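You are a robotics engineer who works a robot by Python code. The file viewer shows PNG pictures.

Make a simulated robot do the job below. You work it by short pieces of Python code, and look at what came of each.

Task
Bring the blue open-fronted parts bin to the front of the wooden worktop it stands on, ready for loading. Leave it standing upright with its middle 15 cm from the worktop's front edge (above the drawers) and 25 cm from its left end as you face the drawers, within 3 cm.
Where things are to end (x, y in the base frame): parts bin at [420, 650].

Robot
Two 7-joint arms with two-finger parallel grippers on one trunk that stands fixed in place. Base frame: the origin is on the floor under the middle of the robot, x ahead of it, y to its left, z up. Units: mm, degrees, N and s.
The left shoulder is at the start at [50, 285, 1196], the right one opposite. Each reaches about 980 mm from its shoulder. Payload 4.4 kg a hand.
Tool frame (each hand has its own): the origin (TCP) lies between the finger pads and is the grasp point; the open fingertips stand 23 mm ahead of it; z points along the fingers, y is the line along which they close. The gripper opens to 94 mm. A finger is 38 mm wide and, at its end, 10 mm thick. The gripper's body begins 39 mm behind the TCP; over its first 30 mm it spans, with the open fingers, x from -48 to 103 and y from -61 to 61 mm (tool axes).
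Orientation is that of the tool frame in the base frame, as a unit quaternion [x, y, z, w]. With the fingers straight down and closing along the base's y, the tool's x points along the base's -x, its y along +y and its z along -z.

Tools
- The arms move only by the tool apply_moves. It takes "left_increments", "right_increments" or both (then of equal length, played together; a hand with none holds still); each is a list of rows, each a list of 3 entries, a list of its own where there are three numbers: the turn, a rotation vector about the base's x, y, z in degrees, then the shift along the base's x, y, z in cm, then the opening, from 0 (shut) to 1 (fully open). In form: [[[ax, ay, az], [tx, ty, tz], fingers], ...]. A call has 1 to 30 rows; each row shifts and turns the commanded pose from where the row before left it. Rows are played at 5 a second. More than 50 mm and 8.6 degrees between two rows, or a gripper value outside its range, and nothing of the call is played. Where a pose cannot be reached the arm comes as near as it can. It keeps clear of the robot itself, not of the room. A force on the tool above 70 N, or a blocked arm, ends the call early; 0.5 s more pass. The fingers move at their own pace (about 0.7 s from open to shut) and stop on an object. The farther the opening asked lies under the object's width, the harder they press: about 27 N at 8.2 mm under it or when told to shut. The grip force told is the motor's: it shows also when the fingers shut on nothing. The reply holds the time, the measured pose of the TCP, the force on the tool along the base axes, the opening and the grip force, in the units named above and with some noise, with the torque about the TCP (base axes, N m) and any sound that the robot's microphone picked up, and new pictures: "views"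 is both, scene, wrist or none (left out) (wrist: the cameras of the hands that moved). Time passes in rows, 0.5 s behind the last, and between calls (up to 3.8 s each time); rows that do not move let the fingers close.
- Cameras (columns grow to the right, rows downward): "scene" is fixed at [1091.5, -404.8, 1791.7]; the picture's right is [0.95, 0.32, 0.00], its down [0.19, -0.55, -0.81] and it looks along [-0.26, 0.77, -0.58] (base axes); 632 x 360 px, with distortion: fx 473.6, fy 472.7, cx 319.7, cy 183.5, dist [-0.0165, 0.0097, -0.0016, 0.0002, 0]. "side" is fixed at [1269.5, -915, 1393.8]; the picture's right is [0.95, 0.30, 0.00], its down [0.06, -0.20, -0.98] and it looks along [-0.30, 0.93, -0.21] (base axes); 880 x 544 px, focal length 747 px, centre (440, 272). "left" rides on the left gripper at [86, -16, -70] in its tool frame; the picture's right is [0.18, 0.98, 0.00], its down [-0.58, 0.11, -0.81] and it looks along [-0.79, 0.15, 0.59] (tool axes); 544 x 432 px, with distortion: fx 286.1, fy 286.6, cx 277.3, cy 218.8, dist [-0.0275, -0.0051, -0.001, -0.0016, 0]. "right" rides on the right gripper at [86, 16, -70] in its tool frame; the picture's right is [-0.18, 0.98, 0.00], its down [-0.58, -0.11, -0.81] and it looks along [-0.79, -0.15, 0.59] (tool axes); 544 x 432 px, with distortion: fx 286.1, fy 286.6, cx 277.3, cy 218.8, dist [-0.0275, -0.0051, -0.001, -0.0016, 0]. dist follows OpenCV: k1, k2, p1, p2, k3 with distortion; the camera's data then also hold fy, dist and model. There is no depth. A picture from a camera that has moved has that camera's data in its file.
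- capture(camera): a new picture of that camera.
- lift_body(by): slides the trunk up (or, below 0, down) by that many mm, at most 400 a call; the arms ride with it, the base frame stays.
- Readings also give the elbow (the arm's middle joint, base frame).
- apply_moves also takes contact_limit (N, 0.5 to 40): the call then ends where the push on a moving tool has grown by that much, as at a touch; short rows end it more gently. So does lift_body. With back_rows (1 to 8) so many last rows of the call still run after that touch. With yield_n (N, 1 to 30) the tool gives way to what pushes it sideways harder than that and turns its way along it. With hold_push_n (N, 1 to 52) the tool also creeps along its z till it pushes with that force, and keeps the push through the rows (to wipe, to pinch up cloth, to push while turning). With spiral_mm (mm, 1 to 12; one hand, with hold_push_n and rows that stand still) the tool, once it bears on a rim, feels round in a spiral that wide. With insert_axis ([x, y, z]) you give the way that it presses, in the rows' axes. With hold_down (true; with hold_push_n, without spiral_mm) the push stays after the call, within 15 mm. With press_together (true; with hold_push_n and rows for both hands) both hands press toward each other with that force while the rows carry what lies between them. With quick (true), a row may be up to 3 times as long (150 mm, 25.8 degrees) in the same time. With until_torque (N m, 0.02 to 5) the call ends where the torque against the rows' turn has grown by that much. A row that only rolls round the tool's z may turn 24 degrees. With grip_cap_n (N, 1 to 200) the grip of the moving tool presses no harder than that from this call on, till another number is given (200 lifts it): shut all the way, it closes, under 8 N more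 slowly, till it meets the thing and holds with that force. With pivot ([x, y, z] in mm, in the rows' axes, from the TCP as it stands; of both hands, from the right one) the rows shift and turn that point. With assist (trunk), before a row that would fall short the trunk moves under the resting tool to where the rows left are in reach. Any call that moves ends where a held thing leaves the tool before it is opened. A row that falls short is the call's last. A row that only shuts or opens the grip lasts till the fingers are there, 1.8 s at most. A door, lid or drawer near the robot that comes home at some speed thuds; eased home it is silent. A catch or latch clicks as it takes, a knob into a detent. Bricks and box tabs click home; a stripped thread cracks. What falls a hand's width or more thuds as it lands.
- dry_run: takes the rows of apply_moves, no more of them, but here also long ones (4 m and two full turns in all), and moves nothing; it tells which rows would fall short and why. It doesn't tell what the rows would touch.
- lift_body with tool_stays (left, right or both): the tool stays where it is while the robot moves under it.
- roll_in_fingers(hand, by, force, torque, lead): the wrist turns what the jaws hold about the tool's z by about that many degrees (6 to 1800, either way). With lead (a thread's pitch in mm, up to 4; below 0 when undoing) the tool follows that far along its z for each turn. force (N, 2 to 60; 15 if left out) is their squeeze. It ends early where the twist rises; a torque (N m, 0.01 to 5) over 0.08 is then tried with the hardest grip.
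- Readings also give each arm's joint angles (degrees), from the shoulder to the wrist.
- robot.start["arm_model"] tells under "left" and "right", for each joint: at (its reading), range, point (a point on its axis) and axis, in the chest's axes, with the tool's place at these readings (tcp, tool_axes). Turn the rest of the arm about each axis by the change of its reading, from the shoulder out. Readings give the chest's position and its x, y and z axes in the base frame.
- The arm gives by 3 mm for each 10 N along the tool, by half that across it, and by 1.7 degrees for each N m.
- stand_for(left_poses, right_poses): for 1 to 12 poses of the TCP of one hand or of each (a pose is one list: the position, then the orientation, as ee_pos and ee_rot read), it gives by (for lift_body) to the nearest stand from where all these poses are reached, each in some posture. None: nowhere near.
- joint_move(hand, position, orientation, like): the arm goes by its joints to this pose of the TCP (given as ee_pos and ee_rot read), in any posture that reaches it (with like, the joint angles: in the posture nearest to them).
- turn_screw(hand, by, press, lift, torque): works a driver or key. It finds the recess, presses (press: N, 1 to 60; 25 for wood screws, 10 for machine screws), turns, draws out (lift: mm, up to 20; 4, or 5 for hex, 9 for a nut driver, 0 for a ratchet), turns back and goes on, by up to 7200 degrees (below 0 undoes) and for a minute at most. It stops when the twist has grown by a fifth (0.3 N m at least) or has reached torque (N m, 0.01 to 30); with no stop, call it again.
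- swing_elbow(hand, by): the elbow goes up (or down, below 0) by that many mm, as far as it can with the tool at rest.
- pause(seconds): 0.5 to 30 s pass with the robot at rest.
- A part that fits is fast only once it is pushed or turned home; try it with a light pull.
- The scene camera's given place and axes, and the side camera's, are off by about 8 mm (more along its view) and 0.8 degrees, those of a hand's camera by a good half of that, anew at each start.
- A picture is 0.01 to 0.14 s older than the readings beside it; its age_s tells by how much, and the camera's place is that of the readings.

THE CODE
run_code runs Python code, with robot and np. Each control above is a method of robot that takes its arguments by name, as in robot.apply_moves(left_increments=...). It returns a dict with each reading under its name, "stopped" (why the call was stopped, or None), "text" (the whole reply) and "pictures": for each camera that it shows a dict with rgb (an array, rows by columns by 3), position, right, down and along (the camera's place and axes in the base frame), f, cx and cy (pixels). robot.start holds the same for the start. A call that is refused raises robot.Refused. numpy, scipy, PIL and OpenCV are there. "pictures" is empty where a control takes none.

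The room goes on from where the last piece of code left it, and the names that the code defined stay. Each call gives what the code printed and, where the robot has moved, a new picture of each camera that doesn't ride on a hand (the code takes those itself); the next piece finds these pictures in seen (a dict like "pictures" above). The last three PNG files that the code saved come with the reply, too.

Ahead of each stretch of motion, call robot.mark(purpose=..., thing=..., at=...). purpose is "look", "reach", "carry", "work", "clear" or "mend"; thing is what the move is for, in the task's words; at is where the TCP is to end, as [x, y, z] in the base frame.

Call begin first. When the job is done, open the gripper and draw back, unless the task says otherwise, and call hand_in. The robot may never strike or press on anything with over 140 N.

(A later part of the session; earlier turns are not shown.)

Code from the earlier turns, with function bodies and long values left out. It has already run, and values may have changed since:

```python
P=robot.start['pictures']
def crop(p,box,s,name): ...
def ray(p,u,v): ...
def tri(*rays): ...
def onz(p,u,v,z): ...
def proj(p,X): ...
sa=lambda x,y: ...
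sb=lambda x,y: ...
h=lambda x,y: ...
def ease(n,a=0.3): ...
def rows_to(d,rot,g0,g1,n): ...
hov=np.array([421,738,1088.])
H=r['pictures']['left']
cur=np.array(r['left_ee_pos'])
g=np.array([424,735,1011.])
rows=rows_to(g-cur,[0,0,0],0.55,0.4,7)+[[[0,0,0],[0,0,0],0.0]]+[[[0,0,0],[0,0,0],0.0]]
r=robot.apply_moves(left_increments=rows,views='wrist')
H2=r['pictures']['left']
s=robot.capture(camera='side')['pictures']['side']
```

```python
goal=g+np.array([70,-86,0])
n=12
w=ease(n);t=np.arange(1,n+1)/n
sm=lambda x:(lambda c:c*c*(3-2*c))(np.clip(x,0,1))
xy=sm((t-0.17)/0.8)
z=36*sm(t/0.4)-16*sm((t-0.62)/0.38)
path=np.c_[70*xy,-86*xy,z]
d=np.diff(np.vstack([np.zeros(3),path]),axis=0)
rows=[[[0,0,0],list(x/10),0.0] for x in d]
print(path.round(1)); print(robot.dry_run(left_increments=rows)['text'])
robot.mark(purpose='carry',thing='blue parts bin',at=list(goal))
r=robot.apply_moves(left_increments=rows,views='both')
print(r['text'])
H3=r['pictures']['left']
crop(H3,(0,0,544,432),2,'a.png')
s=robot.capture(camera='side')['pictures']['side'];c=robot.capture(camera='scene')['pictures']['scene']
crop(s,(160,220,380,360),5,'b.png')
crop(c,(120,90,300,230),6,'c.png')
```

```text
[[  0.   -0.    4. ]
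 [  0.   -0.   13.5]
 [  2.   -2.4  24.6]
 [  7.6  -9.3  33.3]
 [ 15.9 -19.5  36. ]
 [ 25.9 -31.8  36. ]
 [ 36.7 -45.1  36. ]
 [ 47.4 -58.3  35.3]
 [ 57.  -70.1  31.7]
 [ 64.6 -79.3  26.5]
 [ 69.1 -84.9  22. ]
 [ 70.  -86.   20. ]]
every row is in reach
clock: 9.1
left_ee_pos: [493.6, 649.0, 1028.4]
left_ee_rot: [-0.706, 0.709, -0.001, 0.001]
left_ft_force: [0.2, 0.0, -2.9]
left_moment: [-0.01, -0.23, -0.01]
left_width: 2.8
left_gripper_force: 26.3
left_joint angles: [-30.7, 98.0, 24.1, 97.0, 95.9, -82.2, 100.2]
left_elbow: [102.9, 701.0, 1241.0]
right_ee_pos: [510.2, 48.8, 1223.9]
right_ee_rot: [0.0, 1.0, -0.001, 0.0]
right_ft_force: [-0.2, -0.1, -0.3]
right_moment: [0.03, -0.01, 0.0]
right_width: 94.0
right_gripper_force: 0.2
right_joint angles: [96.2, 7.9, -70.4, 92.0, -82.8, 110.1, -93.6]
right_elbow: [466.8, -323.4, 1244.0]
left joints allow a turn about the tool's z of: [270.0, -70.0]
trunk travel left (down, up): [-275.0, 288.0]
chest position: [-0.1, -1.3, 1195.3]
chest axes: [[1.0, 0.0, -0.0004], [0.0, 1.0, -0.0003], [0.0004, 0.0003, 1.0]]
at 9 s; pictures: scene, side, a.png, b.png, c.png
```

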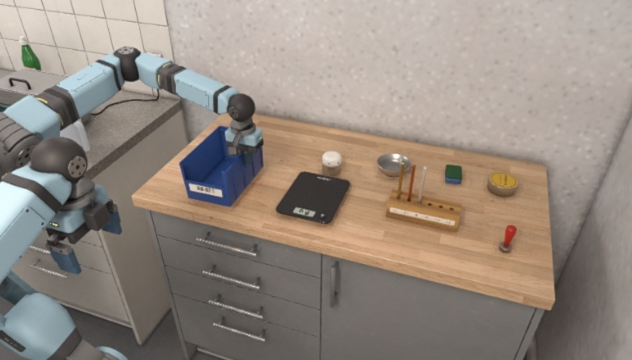

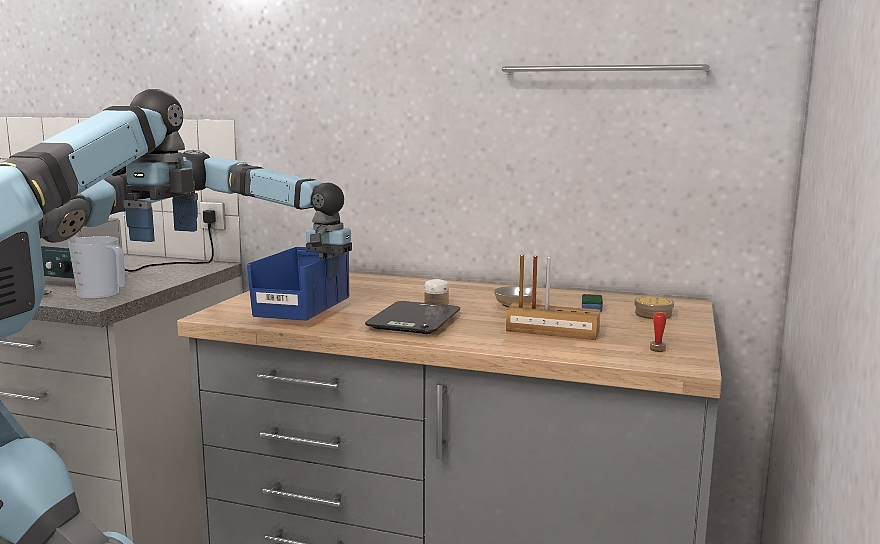

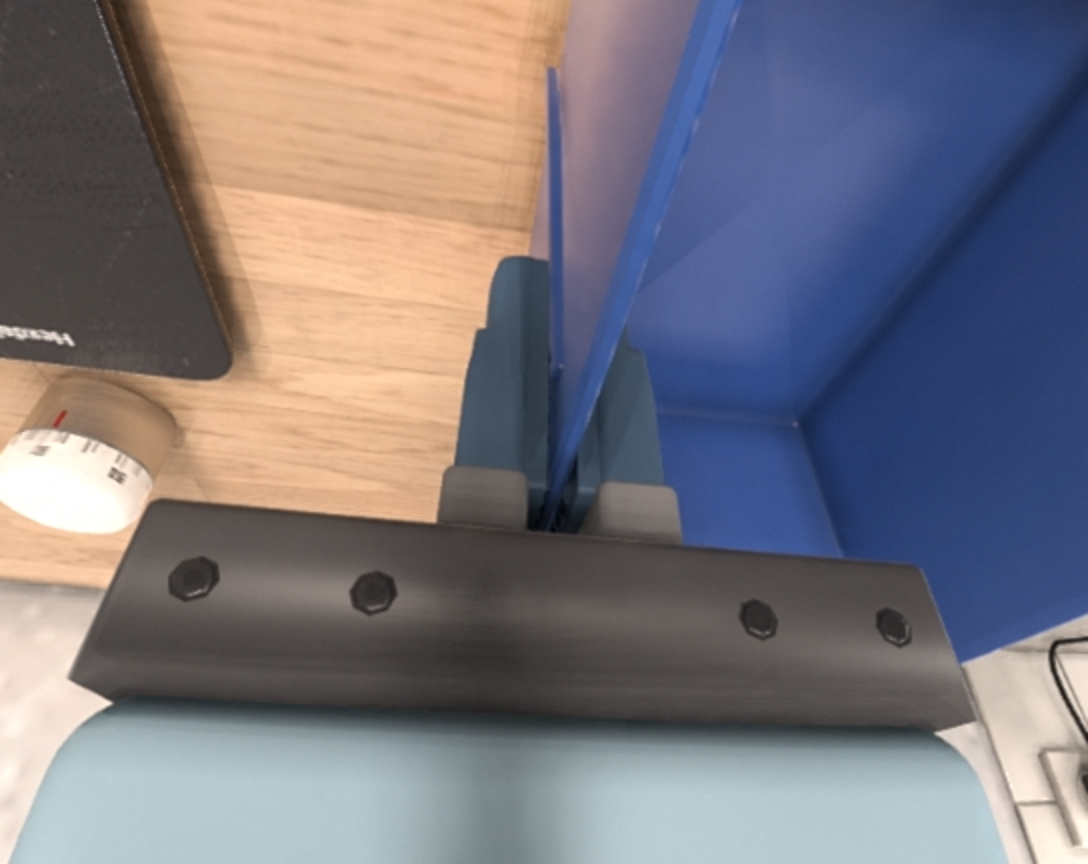

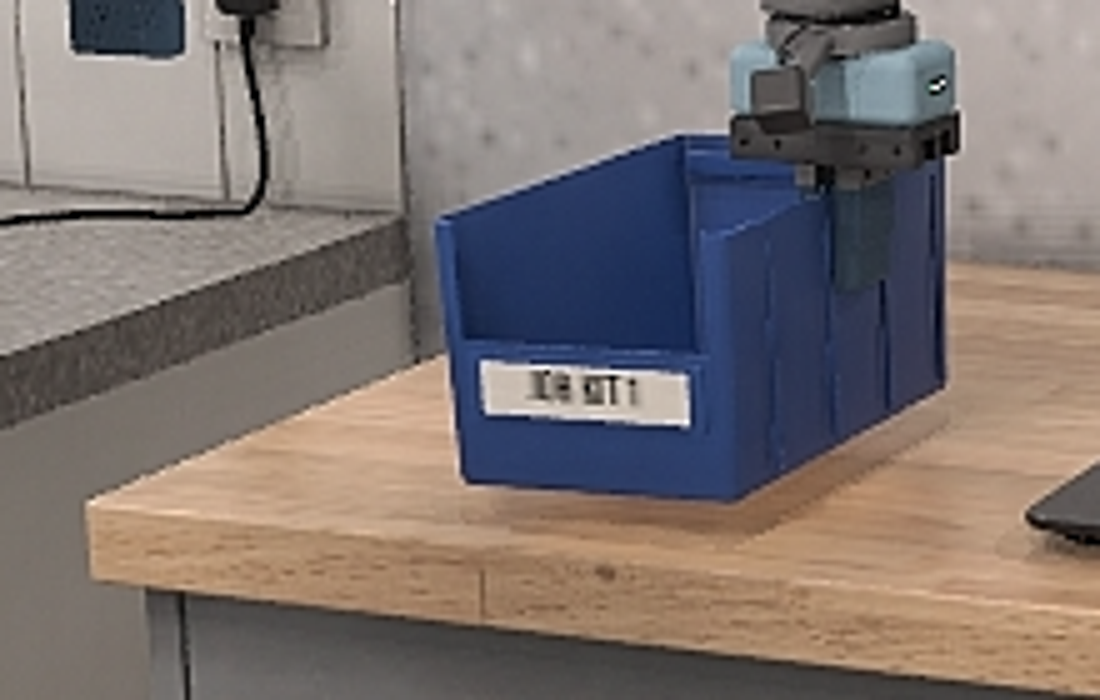

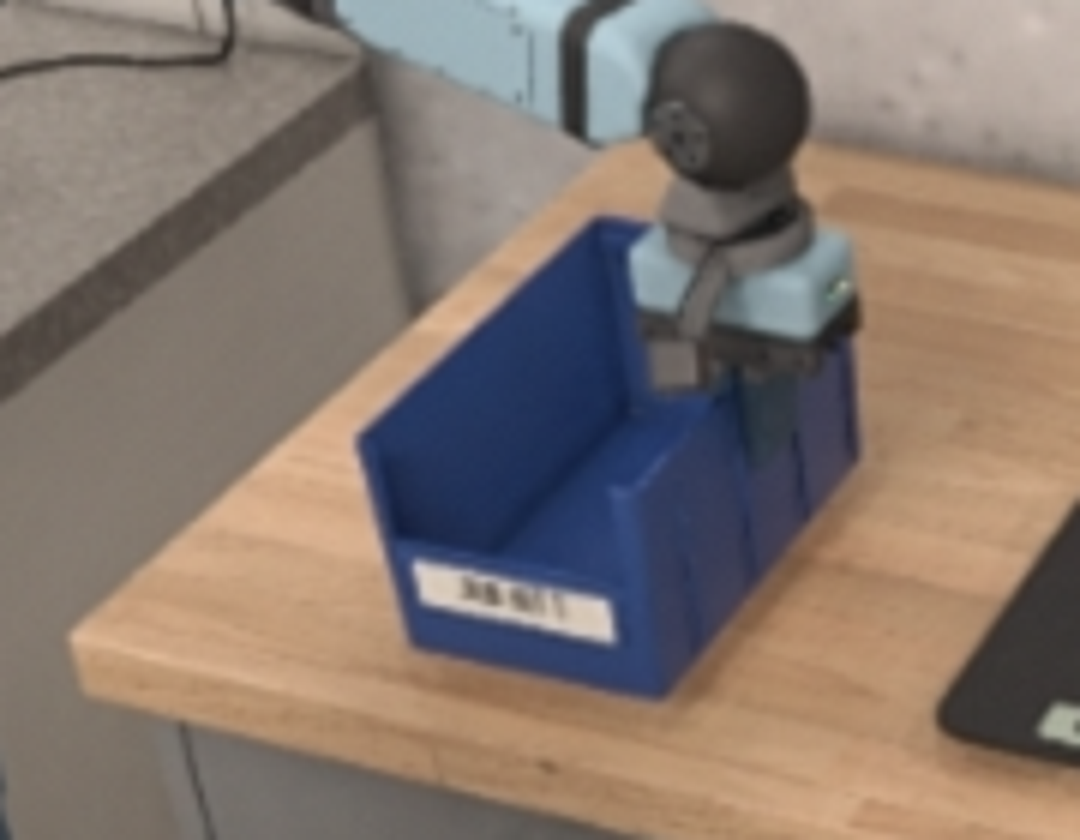

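```python
robot.mark(purpose='carry',thing='blue parts bin',at=[496,649,1011])
rows=rows_to([2,0,-20],[0,0,0],0,0,5)
r=robot.apply_moves(left_increments=rows,contact_limit=8,views='none')
print(r['text'])
s=robot.capture(camera='side')['pictures']['side'];c=robot.capture(camera='scene')['pictures']['scene']
crop(s,(160,220,380,360),5,'b.png')
crop(c,(120,90,300,230),6,'c.png')
```

```text
clock: 10.6
left_ee_pos: [495.2, 648.9, 1010.6]
left_ee_rot: [-0.707, 0.707, 0.005, -0.004]
left_ft_force: [-0.6, -0.3, -0.3]
left_moment: [0.03, 0.39, 0.01]
left_width: 2.8
left_gripper_force: 26.9
left_joint angles: [-33.5, 99.6, 23.2, 96.1, 97.0, -79.4, 99.8]
left_elbow: [110.2, 697.9, 1246.7]
right_ee_pos: [509.8, 48.5, 1224.0]
right_ee_rot: [0.0, 1.0, -0.001, 0.0]
right_ft_force: [0.0, -0.6, 0.0]
right_moment: [-0.02, 0.02, 0.02]
right_width: 94.0
right_gripper_force: 0.0
right_joint angles: [96.2, 7.9, -70.4, 92.0, -82.8, 110.1, -93.6]
right_elbow: [466.8, -323.4, 1244.0]
left joints allow a turn about the tool's z of: [270.0, -70.0]
trunk travel left (down, up): [-275.0, 288.0]
chest position: [-0.5, -1.6, 1195.3]
chest axes: [[1.0, 0.0, 0.0001], [0.0, 1.0, 0.0], [-0.0001, 0.0, 1.0]]
at 11 s; pictures: scene, side, b.png, c.png
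```

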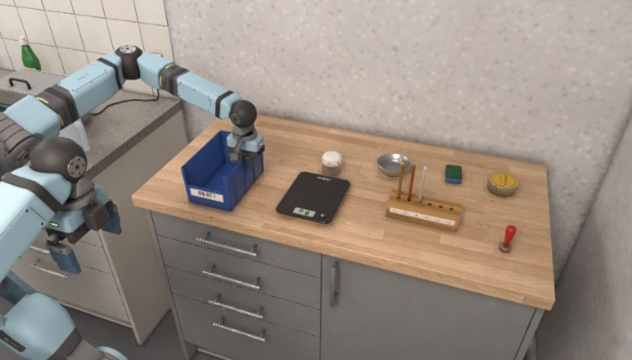

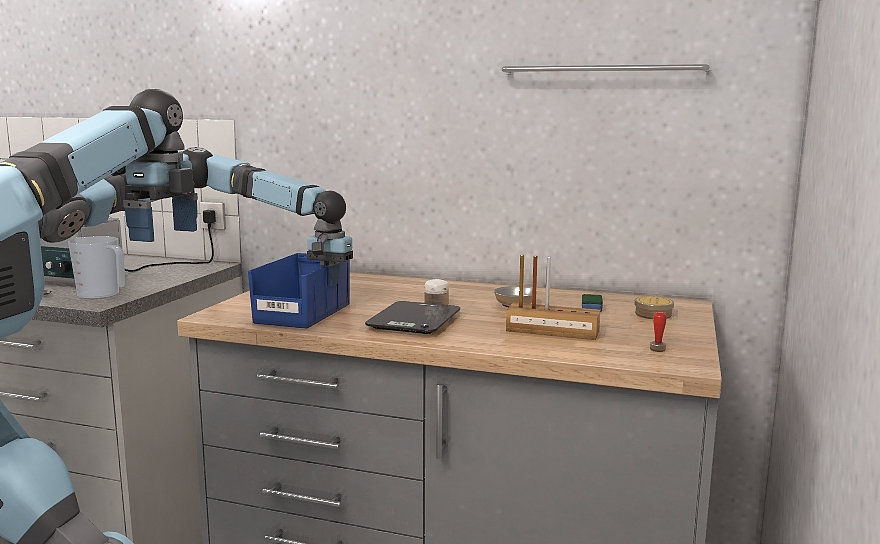

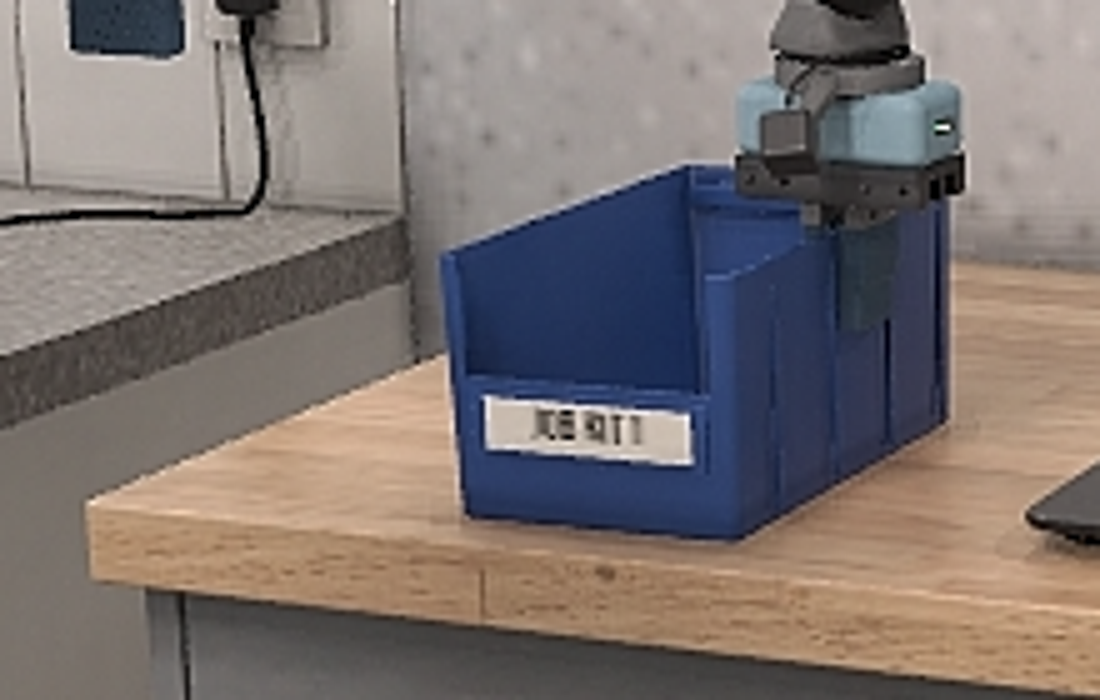

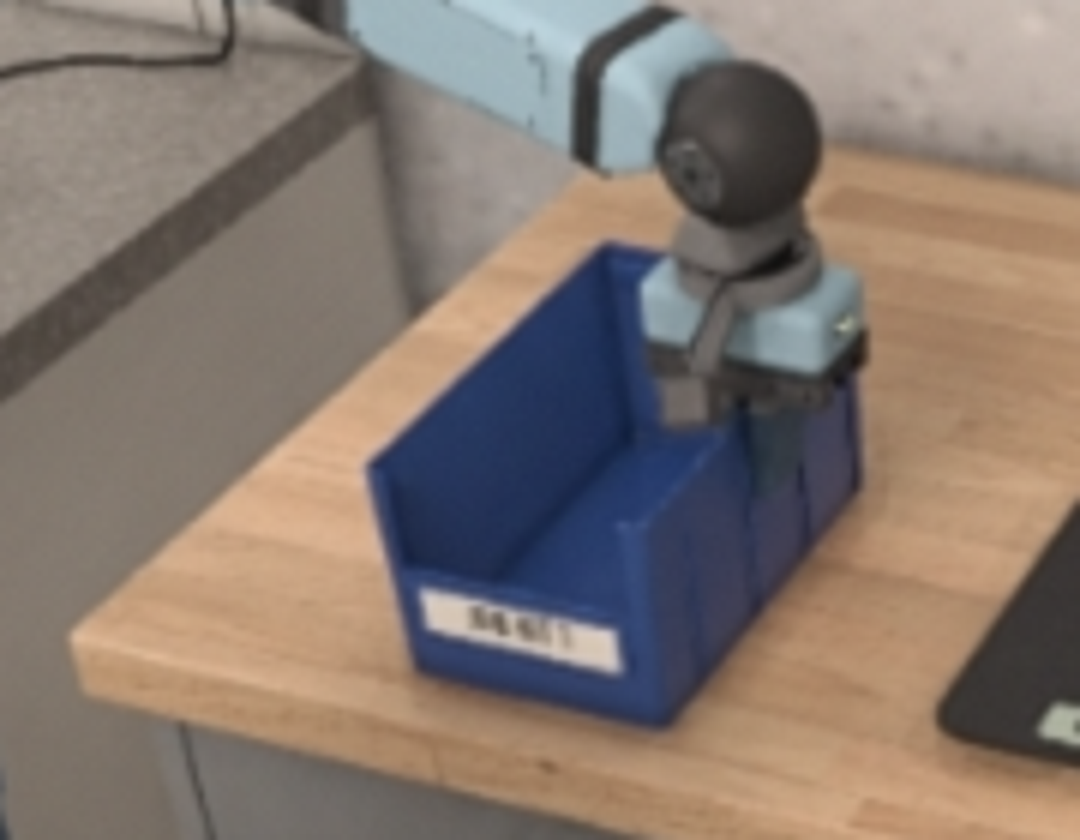

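```python
pts2={'top FL':((367,466),(442,256)),'top FR':((636,527),(726,279)),'top BL':((607,241),(686,165)),
'bot FL':((418,673),(466,517)),'bot FR':((667,728),(742,540)),'bot BR':((862,490),(948,420)),'table FL':((70,637),(87,502))}
Q={k:tri(ray(c,*sa(*a)),ray(s,*sb(*b)))[0] for k,(a,b) in pts2.items()}
print(Q)
T0=Q['table FL'];T1=np.array([1372.8,490.1,910]);ex=(T1-T0)[:2];ex/=np.linalg.norm(ex);ey=np.array([-ex[1],ex[0]])
for m in [(Q['top FR']+Q['top BL'])/2,(Q['bot FL']+Q['bot BR'])/2]:
    print(m,(m-T0)[:2]@ex,(m-T0)[:2]@ey)
```

```text
{'top FL': array([ 340.8,  549. , 1034.5]), 'top FR': array([ 488.2,  545.1, 1034.2]), 'top BL': array([ 340. ,  786.8, 1033.7]), 'bot FL': array([347.5, 546.8, 911.2]), 'bot FR': array([489.8, 546.1, 913. ]), 'bot BR': array([492.6, 768.3, 914. ]), 'table FL': array([162.5, 514.6, 911.6])}
[ 414.1   665.95 1033.95] 248.48532841920314 156.41107396984643
[420.05 657.55 912.6 ] 254.60411536861935 148.13321517256946
at 11 s; pictures: none, as the robot has not moved
```

```python
n=10;t=np.arange(1,n+1)/n
z=150*sm(t); y=-70*sm((t-0.4)/0.6)
path=np.c_[0*t,y,z]
d=np.diff(np.vstack([np.zeros(3),path]),axis=0)
op=0.5+0.5*sm((t-0.3)/0.6)
rows=[[[0,0,0],[0,0,0],0.5]]+[[[0,0,0],list(x/10),float(o)] for x,o in zip(d,op)]
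print(robot.dry_run(left_increments=rows)['text'])
robot.mark(purpose='clear',thing='blue parts bin',at=[496,579,1161])
r=robot.apply_moves(left_increments=rows,views='wrist')
print(r['text'])
H4=r['pictures']['left']
crop(H4,(0,0,544,432),2,'a.png')
s=robot.capture(camera='side')['pictures']['side'];c=robot.capture(camera='scene')['pictures']['scene']
crop(s,(160,220,380,360),5,'b.png')
crop(c,(120,90,300,230),6,'c.png')
```

```text
every row is in reach
clock: 13.7
left_ee_pos: [495.2, 578.3, 1158.7]
left_ee_rot: [-0.706, 0.708, 0.0, 0.002]
left_ft_force: [0.1, -0.8, -0.5]
left_moment: [0.0, -0.03, -0.01]
left_width: 94.1
left_gripper_force: 0.1
left_joint angles: [-24.5, 104.1, 31.6, 101.9, 103.7, -93.5, 108.8]
left_elbow: [111.4, 688.9, 1291.1]
right_ee_pos: [509.8, 48.6, 1224.1]
right_ee_rot: [0.0, 1.0, -0.001, 0.0]
right_ft_force: [0.4, 0.6, 0.1]
right_moment: [-0.01, 0.02, 0.0]
right_width: 94.0
right_gripper_force: 0.1
right_joint angles: [96.0, 8.0, -70.5, 92.2, -82.9, 109.9, -93.6]
right_elbow: [466.7, -326.4, 1248.1]
left joints allow a turn about the tool's z of: [280.0, -60.0]
trunk travel left (down, up): [-275.0, 288.0]
chest position: [-0.9, -1.2, 1197.0]
chest axes: [[1.0, 0.0, 0.0], [0.0, 1.0, -0.0001], [0.0, 0.0001, 1.0]]
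at 14 s; pictures: scene, side, a.png, b.png, c.png
```

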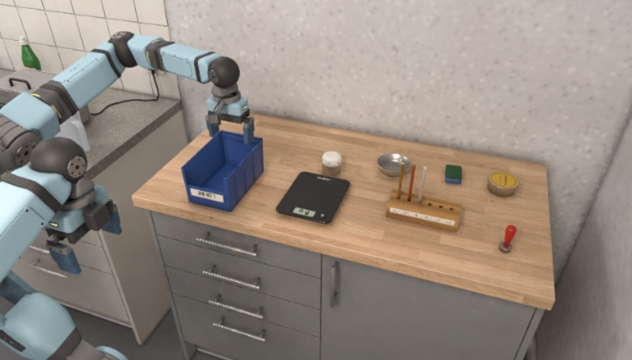

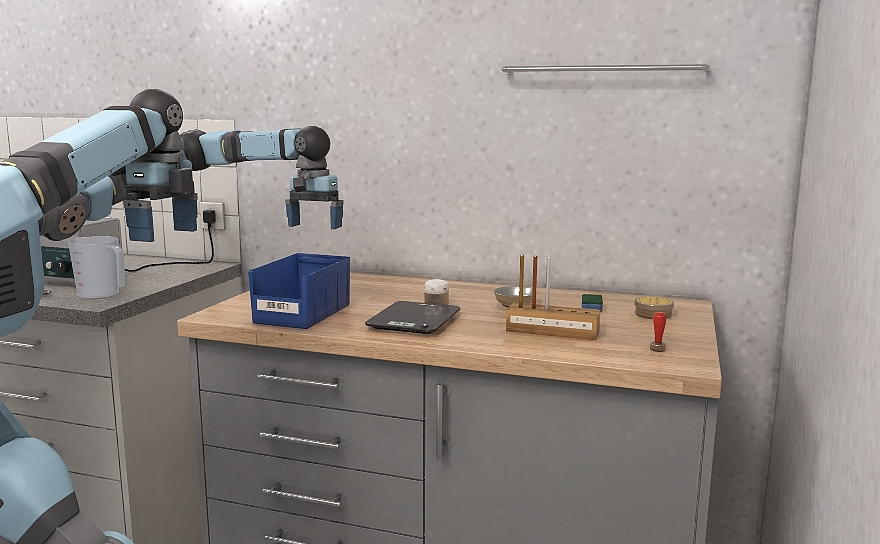

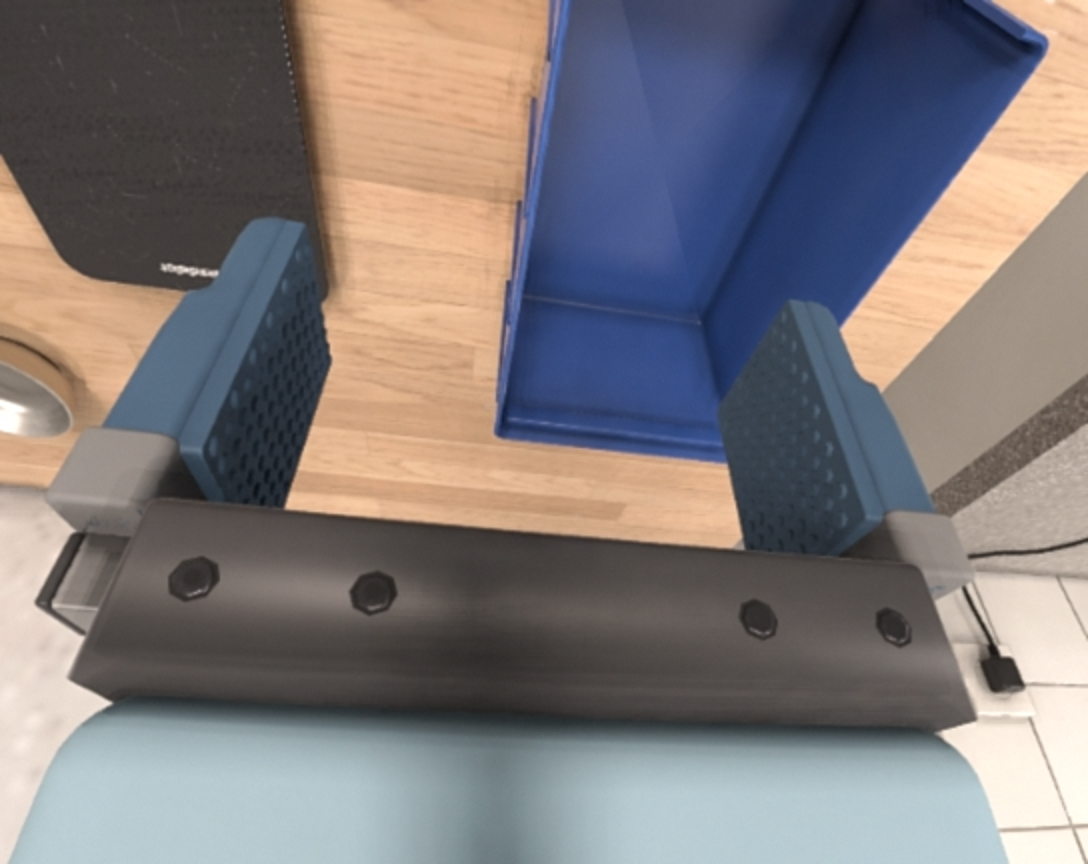

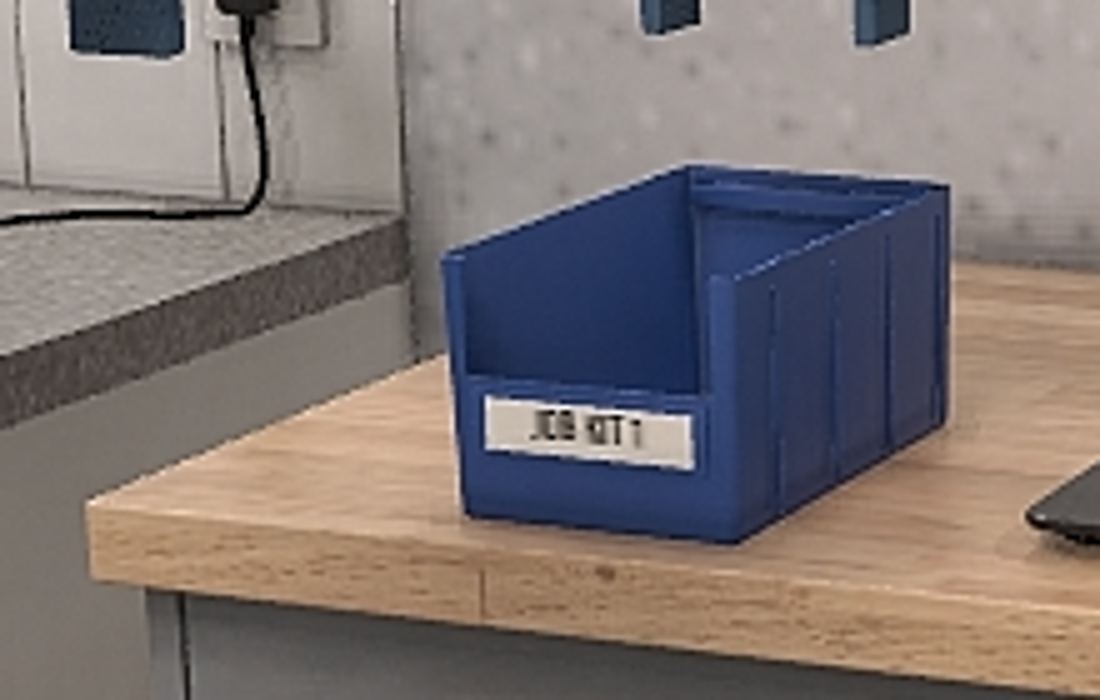

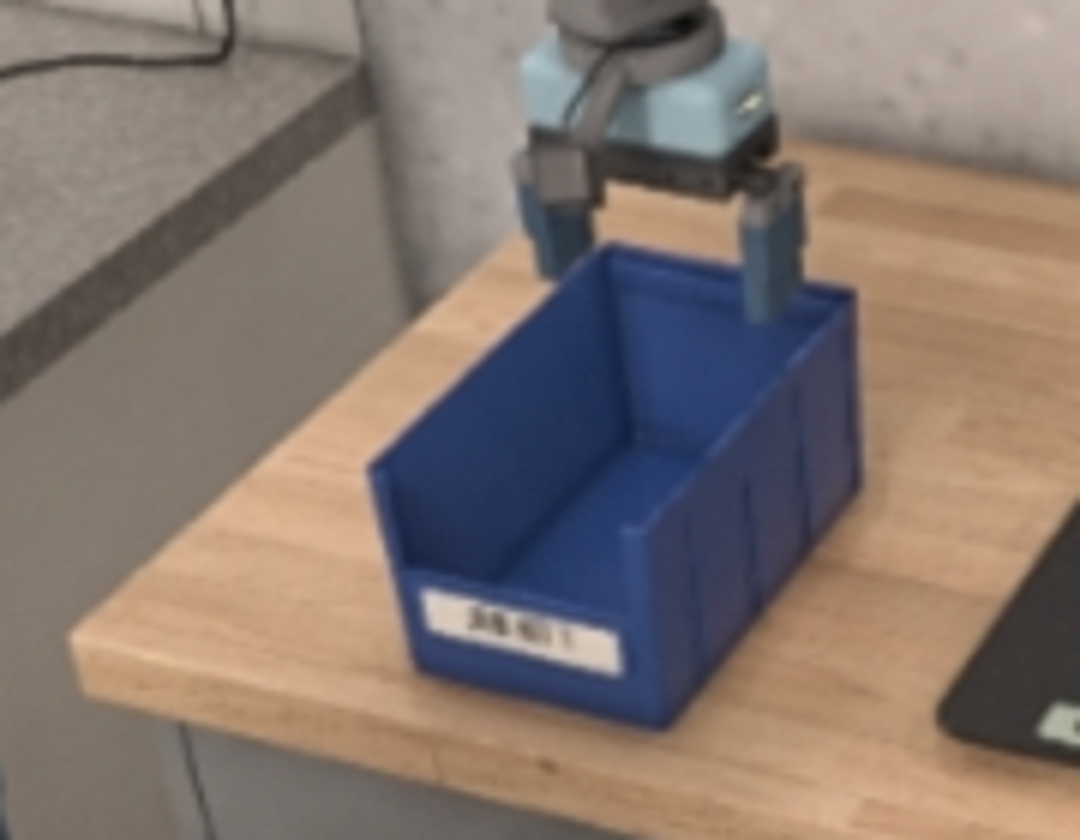

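```python
a=onz(H4,*h(1048,42),1031);b=onz(H4,*h(495,435),1031);print(a,b,(a+b)/2)
A=tri(ray(c,*sa(367,466)),ray(s,*sb(442,256)))[0];B=tri(ray(c,*sa(857,289)),ray(s,*sb(951,185)))[0]
m=(A+B)/2;print(m,(m-T0)[:2]@ex,(m-T0)[:2]@ey)
```

```text
[ 350.2  527.5 1031. ] [ 497.   761.1 1031. ] [ 423.6  644.3 1031. ]
[ 415.65  667.   1033.45] 250.01376023351168 157.49222899527493
at 14 s; pictures: none, as the robot has not moved
```

Request:
hand_in()

```text
Handed in.
```

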